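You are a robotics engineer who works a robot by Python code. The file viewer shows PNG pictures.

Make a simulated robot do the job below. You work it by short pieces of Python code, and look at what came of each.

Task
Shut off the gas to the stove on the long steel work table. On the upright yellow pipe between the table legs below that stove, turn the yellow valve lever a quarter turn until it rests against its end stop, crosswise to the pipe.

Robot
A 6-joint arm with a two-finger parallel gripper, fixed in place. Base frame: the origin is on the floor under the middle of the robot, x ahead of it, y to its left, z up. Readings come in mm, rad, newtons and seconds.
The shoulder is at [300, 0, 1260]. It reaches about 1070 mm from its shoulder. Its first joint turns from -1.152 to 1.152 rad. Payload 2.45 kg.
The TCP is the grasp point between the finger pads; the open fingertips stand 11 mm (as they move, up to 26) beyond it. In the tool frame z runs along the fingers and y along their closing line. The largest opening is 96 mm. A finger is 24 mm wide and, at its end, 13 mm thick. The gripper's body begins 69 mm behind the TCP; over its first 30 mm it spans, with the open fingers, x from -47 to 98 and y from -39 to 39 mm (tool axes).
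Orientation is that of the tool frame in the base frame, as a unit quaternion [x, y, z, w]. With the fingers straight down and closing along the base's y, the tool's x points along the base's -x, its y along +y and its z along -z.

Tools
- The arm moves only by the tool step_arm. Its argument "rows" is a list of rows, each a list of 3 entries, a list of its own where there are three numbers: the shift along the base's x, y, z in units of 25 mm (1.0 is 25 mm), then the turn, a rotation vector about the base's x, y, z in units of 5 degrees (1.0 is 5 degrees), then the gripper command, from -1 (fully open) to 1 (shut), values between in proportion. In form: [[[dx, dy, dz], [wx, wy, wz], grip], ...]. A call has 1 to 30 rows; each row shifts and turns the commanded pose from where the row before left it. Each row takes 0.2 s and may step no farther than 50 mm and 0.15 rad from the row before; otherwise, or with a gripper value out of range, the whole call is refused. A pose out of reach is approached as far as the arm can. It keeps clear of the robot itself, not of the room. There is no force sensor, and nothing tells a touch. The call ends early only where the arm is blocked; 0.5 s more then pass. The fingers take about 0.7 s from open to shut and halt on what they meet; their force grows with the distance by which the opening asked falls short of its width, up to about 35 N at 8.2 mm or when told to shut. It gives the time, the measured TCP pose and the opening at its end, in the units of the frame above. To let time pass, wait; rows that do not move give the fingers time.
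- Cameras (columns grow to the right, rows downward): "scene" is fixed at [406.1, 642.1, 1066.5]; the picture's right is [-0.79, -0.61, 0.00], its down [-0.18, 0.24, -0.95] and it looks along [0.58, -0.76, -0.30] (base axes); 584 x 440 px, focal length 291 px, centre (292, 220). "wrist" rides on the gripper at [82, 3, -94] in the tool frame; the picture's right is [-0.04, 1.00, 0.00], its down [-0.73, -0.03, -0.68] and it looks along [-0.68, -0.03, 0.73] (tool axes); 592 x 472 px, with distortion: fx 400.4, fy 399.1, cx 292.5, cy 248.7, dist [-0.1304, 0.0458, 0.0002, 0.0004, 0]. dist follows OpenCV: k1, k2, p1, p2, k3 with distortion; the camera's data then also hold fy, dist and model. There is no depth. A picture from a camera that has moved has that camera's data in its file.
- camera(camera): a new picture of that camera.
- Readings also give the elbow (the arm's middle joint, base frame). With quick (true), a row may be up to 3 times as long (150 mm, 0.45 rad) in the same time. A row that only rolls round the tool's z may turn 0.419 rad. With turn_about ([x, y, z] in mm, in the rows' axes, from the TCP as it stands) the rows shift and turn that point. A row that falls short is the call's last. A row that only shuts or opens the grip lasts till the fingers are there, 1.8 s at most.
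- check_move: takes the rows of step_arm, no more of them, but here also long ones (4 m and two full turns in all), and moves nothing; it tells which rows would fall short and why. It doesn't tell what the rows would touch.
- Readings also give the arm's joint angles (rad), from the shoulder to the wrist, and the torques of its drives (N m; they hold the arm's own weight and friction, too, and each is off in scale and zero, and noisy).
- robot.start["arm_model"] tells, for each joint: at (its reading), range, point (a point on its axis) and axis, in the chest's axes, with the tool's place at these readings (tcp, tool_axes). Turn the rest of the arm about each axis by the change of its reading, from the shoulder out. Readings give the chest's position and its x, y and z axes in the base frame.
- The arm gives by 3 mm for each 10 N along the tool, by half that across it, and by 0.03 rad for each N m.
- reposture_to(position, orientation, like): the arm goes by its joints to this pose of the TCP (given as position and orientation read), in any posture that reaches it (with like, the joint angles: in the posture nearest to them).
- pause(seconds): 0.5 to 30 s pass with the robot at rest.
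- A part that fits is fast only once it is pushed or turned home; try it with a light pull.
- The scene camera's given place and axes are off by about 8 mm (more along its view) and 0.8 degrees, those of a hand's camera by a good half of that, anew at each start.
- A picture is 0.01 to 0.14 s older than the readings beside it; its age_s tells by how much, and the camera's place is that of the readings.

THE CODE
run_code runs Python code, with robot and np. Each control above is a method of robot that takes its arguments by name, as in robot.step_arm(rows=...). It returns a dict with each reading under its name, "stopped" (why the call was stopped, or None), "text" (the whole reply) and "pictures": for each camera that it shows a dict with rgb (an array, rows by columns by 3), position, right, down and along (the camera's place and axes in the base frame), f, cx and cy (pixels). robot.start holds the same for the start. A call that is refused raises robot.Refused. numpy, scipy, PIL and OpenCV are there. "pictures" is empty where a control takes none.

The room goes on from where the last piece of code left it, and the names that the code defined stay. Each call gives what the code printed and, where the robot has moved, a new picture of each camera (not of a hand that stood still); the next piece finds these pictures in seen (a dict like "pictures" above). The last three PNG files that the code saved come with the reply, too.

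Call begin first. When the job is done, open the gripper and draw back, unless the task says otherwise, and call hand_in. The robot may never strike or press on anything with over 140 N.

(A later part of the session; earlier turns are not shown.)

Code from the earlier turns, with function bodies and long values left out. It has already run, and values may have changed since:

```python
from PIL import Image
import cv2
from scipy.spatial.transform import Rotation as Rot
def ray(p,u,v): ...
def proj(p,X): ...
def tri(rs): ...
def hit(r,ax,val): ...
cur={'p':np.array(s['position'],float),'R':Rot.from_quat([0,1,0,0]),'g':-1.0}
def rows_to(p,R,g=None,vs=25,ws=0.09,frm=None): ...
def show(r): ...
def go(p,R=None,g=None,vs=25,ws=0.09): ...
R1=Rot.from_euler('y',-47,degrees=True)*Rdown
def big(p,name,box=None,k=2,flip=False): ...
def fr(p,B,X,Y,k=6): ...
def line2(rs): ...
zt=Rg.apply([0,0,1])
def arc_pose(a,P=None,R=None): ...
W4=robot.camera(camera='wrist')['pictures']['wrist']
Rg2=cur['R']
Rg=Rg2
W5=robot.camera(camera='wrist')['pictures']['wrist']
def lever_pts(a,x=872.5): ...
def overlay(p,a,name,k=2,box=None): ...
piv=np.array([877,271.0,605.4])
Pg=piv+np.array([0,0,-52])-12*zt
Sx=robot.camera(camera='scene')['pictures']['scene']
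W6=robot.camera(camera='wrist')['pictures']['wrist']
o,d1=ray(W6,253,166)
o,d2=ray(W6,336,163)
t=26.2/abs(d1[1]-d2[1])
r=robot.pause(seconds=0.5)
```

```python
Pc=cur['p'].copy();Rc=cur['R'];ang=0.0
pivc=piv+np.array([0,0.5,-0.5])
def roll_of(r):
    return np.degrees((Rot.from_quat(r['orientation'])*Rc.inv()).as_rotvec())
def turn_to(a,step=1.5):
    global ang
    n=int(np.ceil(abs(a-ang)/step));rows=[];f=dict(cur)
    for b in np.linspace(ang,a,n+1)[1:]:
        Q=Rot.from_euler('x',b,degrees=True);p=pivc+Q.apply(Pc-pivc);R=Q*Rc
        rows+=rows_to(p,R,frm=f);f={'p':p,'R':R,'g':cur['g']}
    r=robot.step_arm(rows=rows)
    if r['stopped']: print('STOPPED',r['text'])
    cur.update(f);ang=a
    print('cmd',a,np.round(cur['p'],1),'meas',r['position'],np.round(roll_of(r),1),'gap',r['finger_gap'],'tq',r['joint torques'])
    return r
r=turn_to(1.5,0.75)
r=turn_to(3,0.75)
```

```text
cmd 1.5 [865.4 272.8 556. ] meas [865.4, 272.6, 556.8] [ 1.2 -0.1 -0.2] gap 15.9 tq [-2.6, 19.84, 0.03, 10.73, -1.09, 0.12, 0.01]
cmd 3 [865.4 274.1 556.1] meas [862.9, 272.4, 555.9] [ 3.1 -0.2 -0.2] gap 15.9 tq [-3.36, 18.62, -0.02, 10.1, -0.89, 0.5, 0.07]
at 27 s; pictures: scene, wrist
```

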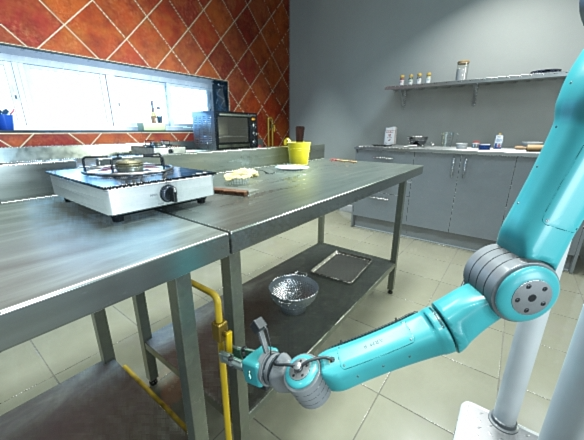

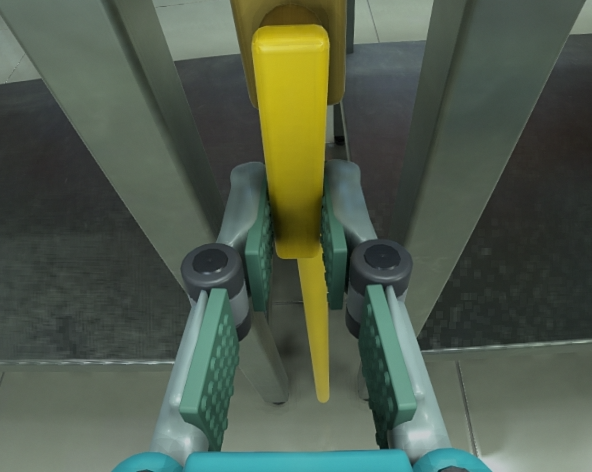

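```python
for a in (7,15,25):
    r=turn_to(a,1.5)
    if r['stopped'] or abs(roll_of(r)[0]-a)>2.5 or r['finger_gap']>17.5: print('halt');break
```

```text
cmd 7 [865.4 277.5 556.4] meas [864.0, 276.4, 556.7] [ 6.6 -0.2 -0.1] gap 15.9 tq [-3.59, 20.15, 0.21, 11.49, -0.97, 0.33, -0.1]
cmd 15 [865.4 284.2 557.7] meas [864.3, 282.5, 559.0] [14.8 -0.  -0.2] gap 15.9 tq [-2.33, 17.12, -0.14, 8.97, -0.31, 0.07, 0.12]
cmd 25 [865.4 292.2 560.6] meas [865.0, 290.6, 560.7] [24.7 -0.  -0.4] gap 15.9 tq [-2.59, 19.05, 0.14, 10.16, -0.48, 0.07, 0.09]
at 31 s; pictures: scene, wrist
```

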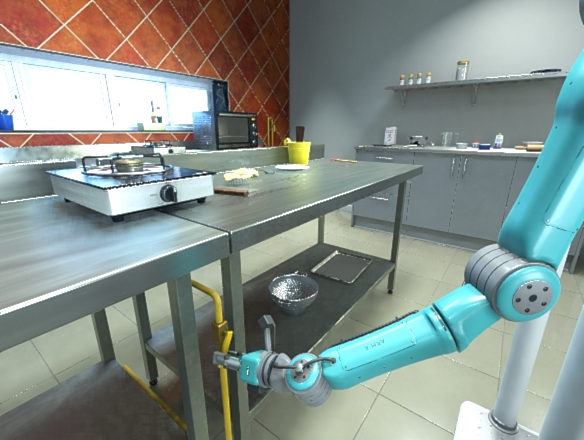

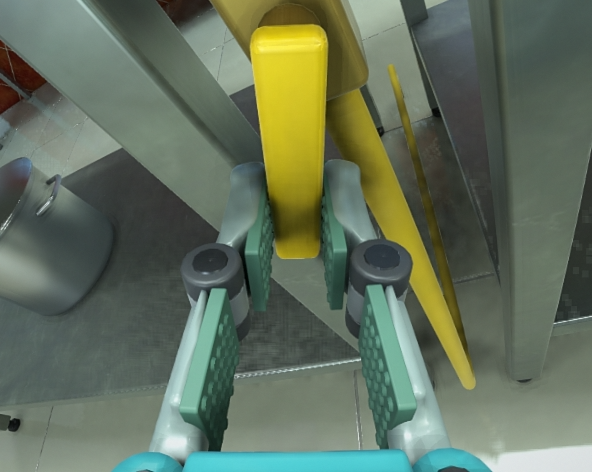

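```python
for a in (40,55,70,80,84):
    r=turn_to(a,1.5)
    if r['stopped'] or abs(roll_of(r)[0]-a)>2.5 or r['finger_gap']>17.5 or abs(r['joint torques'][0])>10: print('halt');break
```

```text
cmd 40 [865.4 302.9 567.4] meas [864.9, 300.4, 567.4] [39.6 -0.1 -0.4] gap 15.9 tq [-3.03, 18.42, 0.23, 9.86, -0.79, 0.77, 0.12]
cmd 55 [865.4 311.6 576.9] meas [864.6, 310.2, 576.8] [55.  -0.1 -0.3] gap 15.9 tq [-3.95, 19.18, -0.16, 11.31, -1.35, -0.05, 0.06]
cmd 70 [865.4 317.4 588.2] meas [864.4, 316.2, 587.1] [70.  -0.4 -0.6] gap 15.9 tq [-4.31, 19.21, 0.21, 10.07, -1.24, 0.34, 0.29]
cmd 80 [865.4 319.7 596.4] meas [865.0, 318.5, 596.1] [80.  -0.3 -0.4] gap 15.9 tq [-4.7, 20.5, 0.09, 11.17, -1.42, -0.64, 0.11]
cmd 84 [865.4 320.1 599.8] meas [863.9, 319.6, 599.1] [83.9 -0.2 -0.5] gap 15.9 tq [-4.63, 20.16, 0.21, 11.41, -1.09, -0.45, -0.04]
at 40 s; pictures: scene, wrist
```

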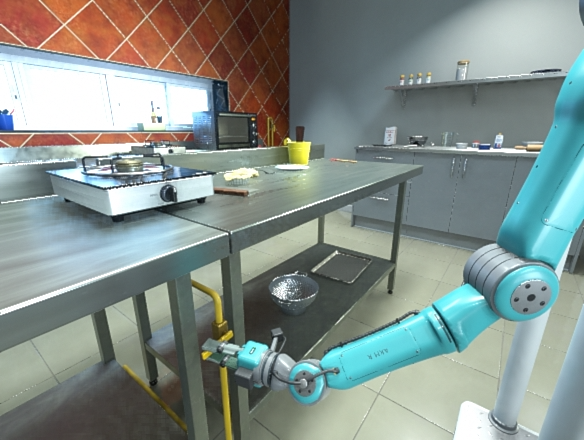

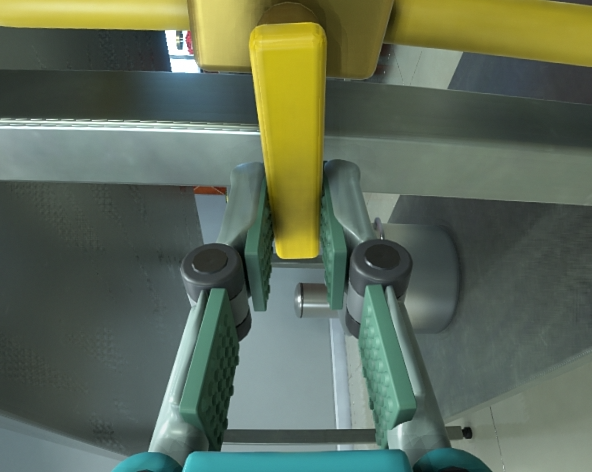

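```python
for a in (86,88,89.5,91,92.5,94):
    r=turn_to(a,0.75)
    tq=r['joint torques']
    if r['stopped'] or a-roll_of(r)[0]>1.5 or r['finger_gap']>17 or tq[1]>28 or abs(tq[6])>0.8: print('halt');break
W8=robot.camera(camera='wrist')['pictures']['wrist']
```

```text
cmd 86 [865.4 320.3 601.5] meas [864.1, 318.8, 600.8] [85.6 -0.  -0.3] gap 15.9 tq [-4.81, 20.19, 0.06, 11.91, -1.47, -0.17, 0.17]
cmd 88 [865.4 320.4 603.2] meas [863.9, 319.5, 603.8] [87.7 -0.  -0.4] gap 15.9 tq [-3.16, 20.61, -0.04, 11.19, -0.94, -1.12, 0.04]
cmd 89.5 [865.4 320.4 604.5] meas [864.0, 319.2, 604.3] [89.2  0.2 -0.2] gap 15.9 tq [-2.44, 19.38, -0.16, 12.06, -1.47, -1.76, 0.0]
cmd 91 [865.4 320.4 605.8] meas [864.5, 319.0, 604.1] [90.2 -0.2 -0.4] gap 15.9 tq [-3.18, 20.97, 0.15, 11.85, -0.73, -1.32, 0.42]
cmd 92.5 [865.4 320.3 607. ] meas [864.5, 319.0, 603.9] [90.6 -0.1 -0.2] gap 15.9 tq [-2.97, 22.35, -0.19, 12.65, -0.29, -1.78, 0.85]
halt
at 44 s; pictures: scene, wrist
```

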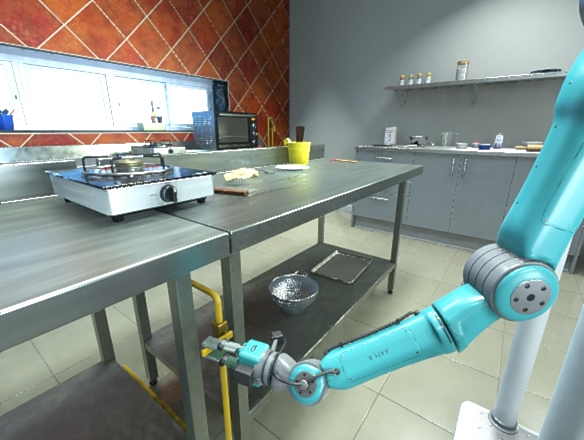

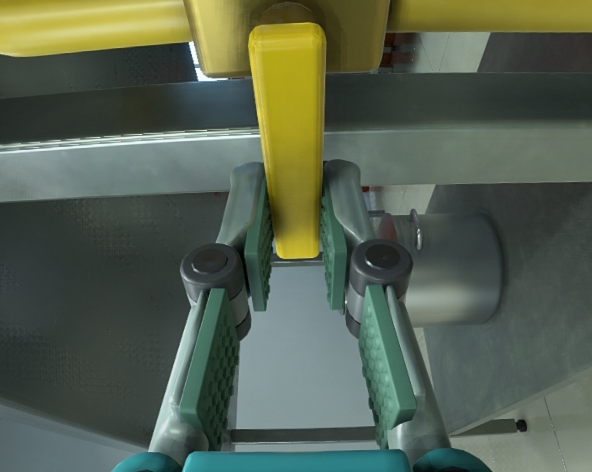

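```python
r=turn_to(91.5,0.5)
r=robot.step_arm(rows=[[[0,0,0],[0,0,0],g] for g in (0.7,0.6,0.4,0.2,0.0,0.0,0.0)]);cur['g']=0.0;show(r)
W9=robot.camera(camera='wrist')['pictures']['wrist'];big(W9,'a.png',None,1)
r=go(cur['p']+[-70,0,0],vs=10)
```

```text
cmd 91.5 [865.4 320.4 606.2] meas [864.5, 319.0, 604.0] [90.5 -0.1 -0.5] gap 15.9 tq [-2.61, 21.65, 0.02, 13.69, -1.01, -0.86, 0.88]
{'time': 46.8, 'position': [864.5, 320.1, 606.9], 'orientation': [-0.553, 0.438, -0.425, 0.568], 'finger_gap': 47.7, 'joint angles': [-0.648, 0.147, 0.0, 0.946, -2.421, -0.613, 0.972], 'joint torques': [-0.25, 18.58, 0.1, 10.23, -0.57, -1.22, 0.04], 'elbow': [385.9, 64.0, 827.1], 'stopped': None}
{'time': 48.6, 'position': [794.2, 320.3, 606.5], 'orientation': [-0.552, 0.438, -0.426, 0.567], 'finger_gap': 47.7, 'joint angles': [-0.759, 0.012, 0.0, 1.108, -2.25, -0.665, 0.822], 'joint torques': [0.48, 14.31, 0.16, 10.16, -0.71, -1.16, -0.01], 'elbow': [330.5, 32.6, 813.9], 'stopped': None}
at 49 s; pictures: scene, wrist, a.png
```

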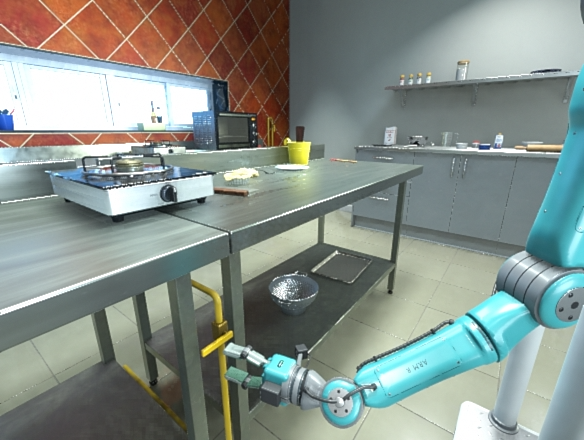

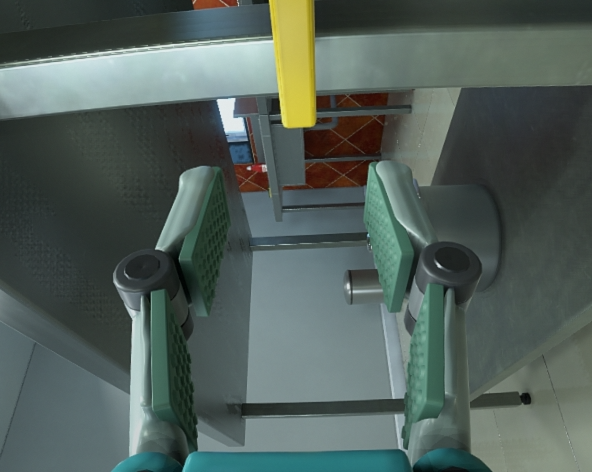

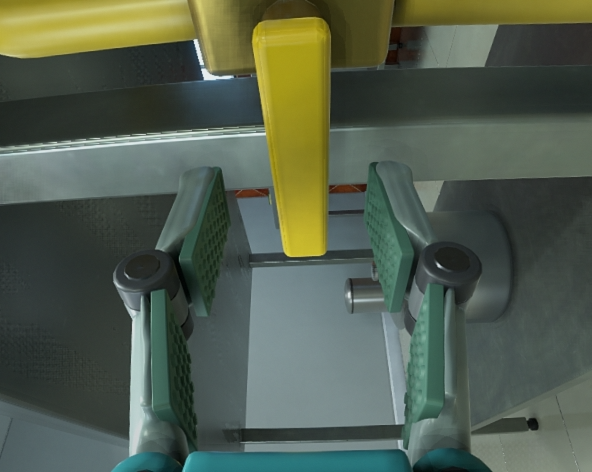

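```python
r=go([740,300,605],vs=15)
t=robot.check_move(rows=rows_to([720,280,600],R1))['text'];print(t)
if 'every row' in t:
    r=go([720,280,600],R1,g=-1.0)
    r=robot.pause(seconds=2)
    W10=robot.camera(camera='wrist')['pictures']['wrist']
    overlay(W10,90,'a.png',5,(220,160,440,340))
    rgb=W10['rgb'];hsv=cv2.cvtColor(rgb,cv2.COLOR_RGB2HSV)
    m=(hsv[...,0]>18)&(hsv[...,0]<35)&(hsv[...,1]>130)&(hsv[...,2]>90)
    c=proj(W10,lever_pts(90));print(c)
    u0=int(proj(W10,[874,292,605])[0,0]);u1=int(proj(W10,[874,342,605])[0,0]);v0=int(c[:,1].mean())
    P=[]
    for u in range(min(u0,u1),max(u0,u1)):
        vs=np.nonzero(m[v0-22:v0+22,u])[0]
        if len(vs)>10: P.append(hit(ray(W10,u,vs.mean()+v0-22),0,876))
    P=np.array(P);a1=np.degrees(np.arctan(np.polyfit(P[:,1],P[:,2],1)[0]))
    Q=[];uc=int(proj(W10,[909,271,550])[0,0])
    for v in list(range(30,200))+list(range(295,350)):
        us=np.nonzero(m[v,uc-22:uc+22])[0]
        if 14<len(us)<26: Q.append(hit(ray(W10,us.mean()+uc-22,v),0,909))
    Q=np.array(Q);a2=np.degrees(np.arctan(np.polyfit(Q[:,2],Q[:,1],1)[0]))
    print('lever slope',a1,len(P),'pipe lean',a2,len(Q),'angle from pipe',90+a1+a2)
```

```text
{'time': 49.8, 'position': [739.5, 300.0, 606.8], 'orientation': [-0.553, 0.438, -0.425, 0.568], 'finger_gap': 47.7, 'joint angles': [-0.827, -0.113, 0.0, 1.239, -2.169, -0.71, 0.756], 'joint torques': [0.46, 10.41, 0.21, 9.98, -0.81, -1.08, 0.01], 'elbow': [293.5, -7.5, 813.5], 'stopped': None}
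every row is in reach
{'time': 54.3, 'position': [718.1, 279.8, 601.5], 'orientation': [0.002, 0.917, -0.002, 0.399], 'finger_gap': 96.2, 'joint angles': [-0.834, -0.122, 0.0, 1.648, -0.693, -1.025, 1.052], 'joint torques': [-0.33, 11.27, 0.01, 11.21, -0.89, 0.68, 0.04], 'elbow': [290.1, -9.0, 814.6], 'stopped': None}
[[271.97054629 238.98332792]
 [272.55064899 261.80160381]
 [394.26174757 258.71544037]
 [393.65750287 235.86741435]]
lever slope -4.392787997854599 46 pipe lean -0.5514446611828598 170 angle from pipe 85.05576734096255
at 56 s; pictures: scene, wrist, a.png
```

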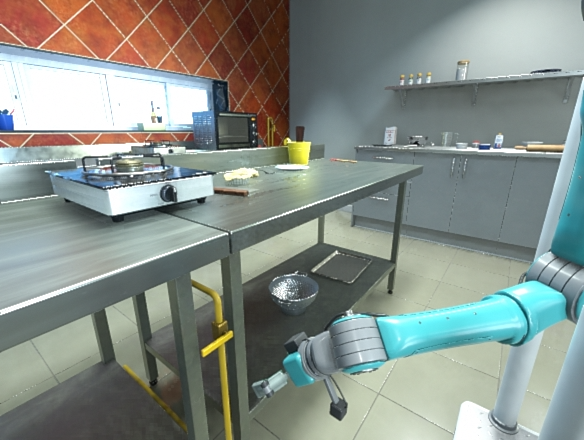

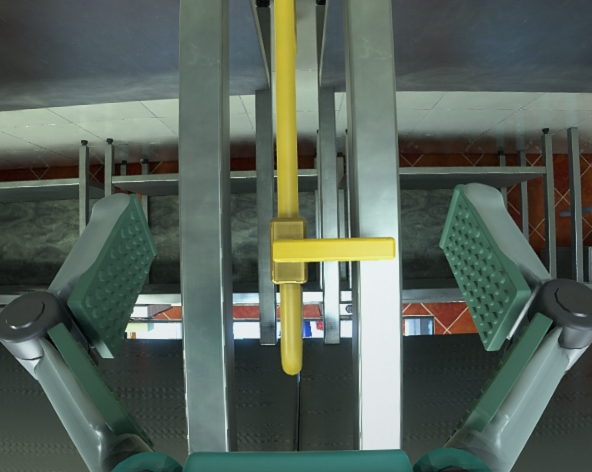

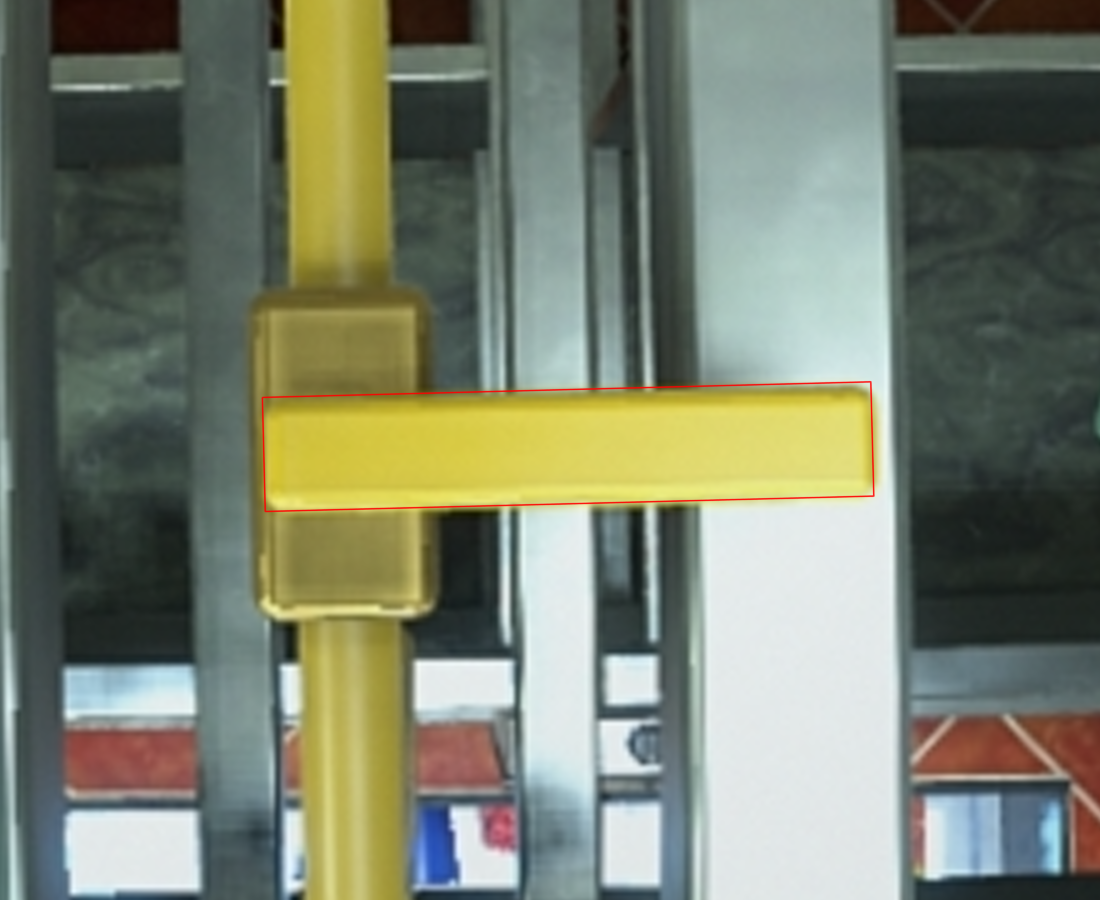

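```python
f=rgb.astype(float);yel=(f[...,0]+f[...,1])/2-f[...,2]
def edges(prof):
    th=30;i=np.nonzero(prof>th)[0];a,b=i[0],i[-1]
    return a-(prof[a]-th)/(prof[a]-prof[a-1]), b+(prof[b]-th)/(prof[b]-prof[b+1])
E=[[],[]]
for u in range(312,390):
    e=edges(yel[228:272,u])
    for j in (0,1):E[j].append(hit(ray(W10,u,228+e[j]),0,876))
for e in E:
    e=np.array(e);c=np.polyfit(e[:,1],e[:,2],1);a=np.degrees(np.arctan(c[0]))
    print('edge slope',round(a,2),'rms',np.std(e[:,2]-np.polyval(c,e[:,1])).round(2),'angle to pipe',round(90+a+a2,1))
```

```text
edge slope 0.33 rms 0.11 angle to pipe 89.8
edge slope -0.15 rms 0.15 angle to pipe 89.3
at 56 s; pictures: none, as the robot has not moved
```

Request:
hand_in()

```text
Handed in.
```

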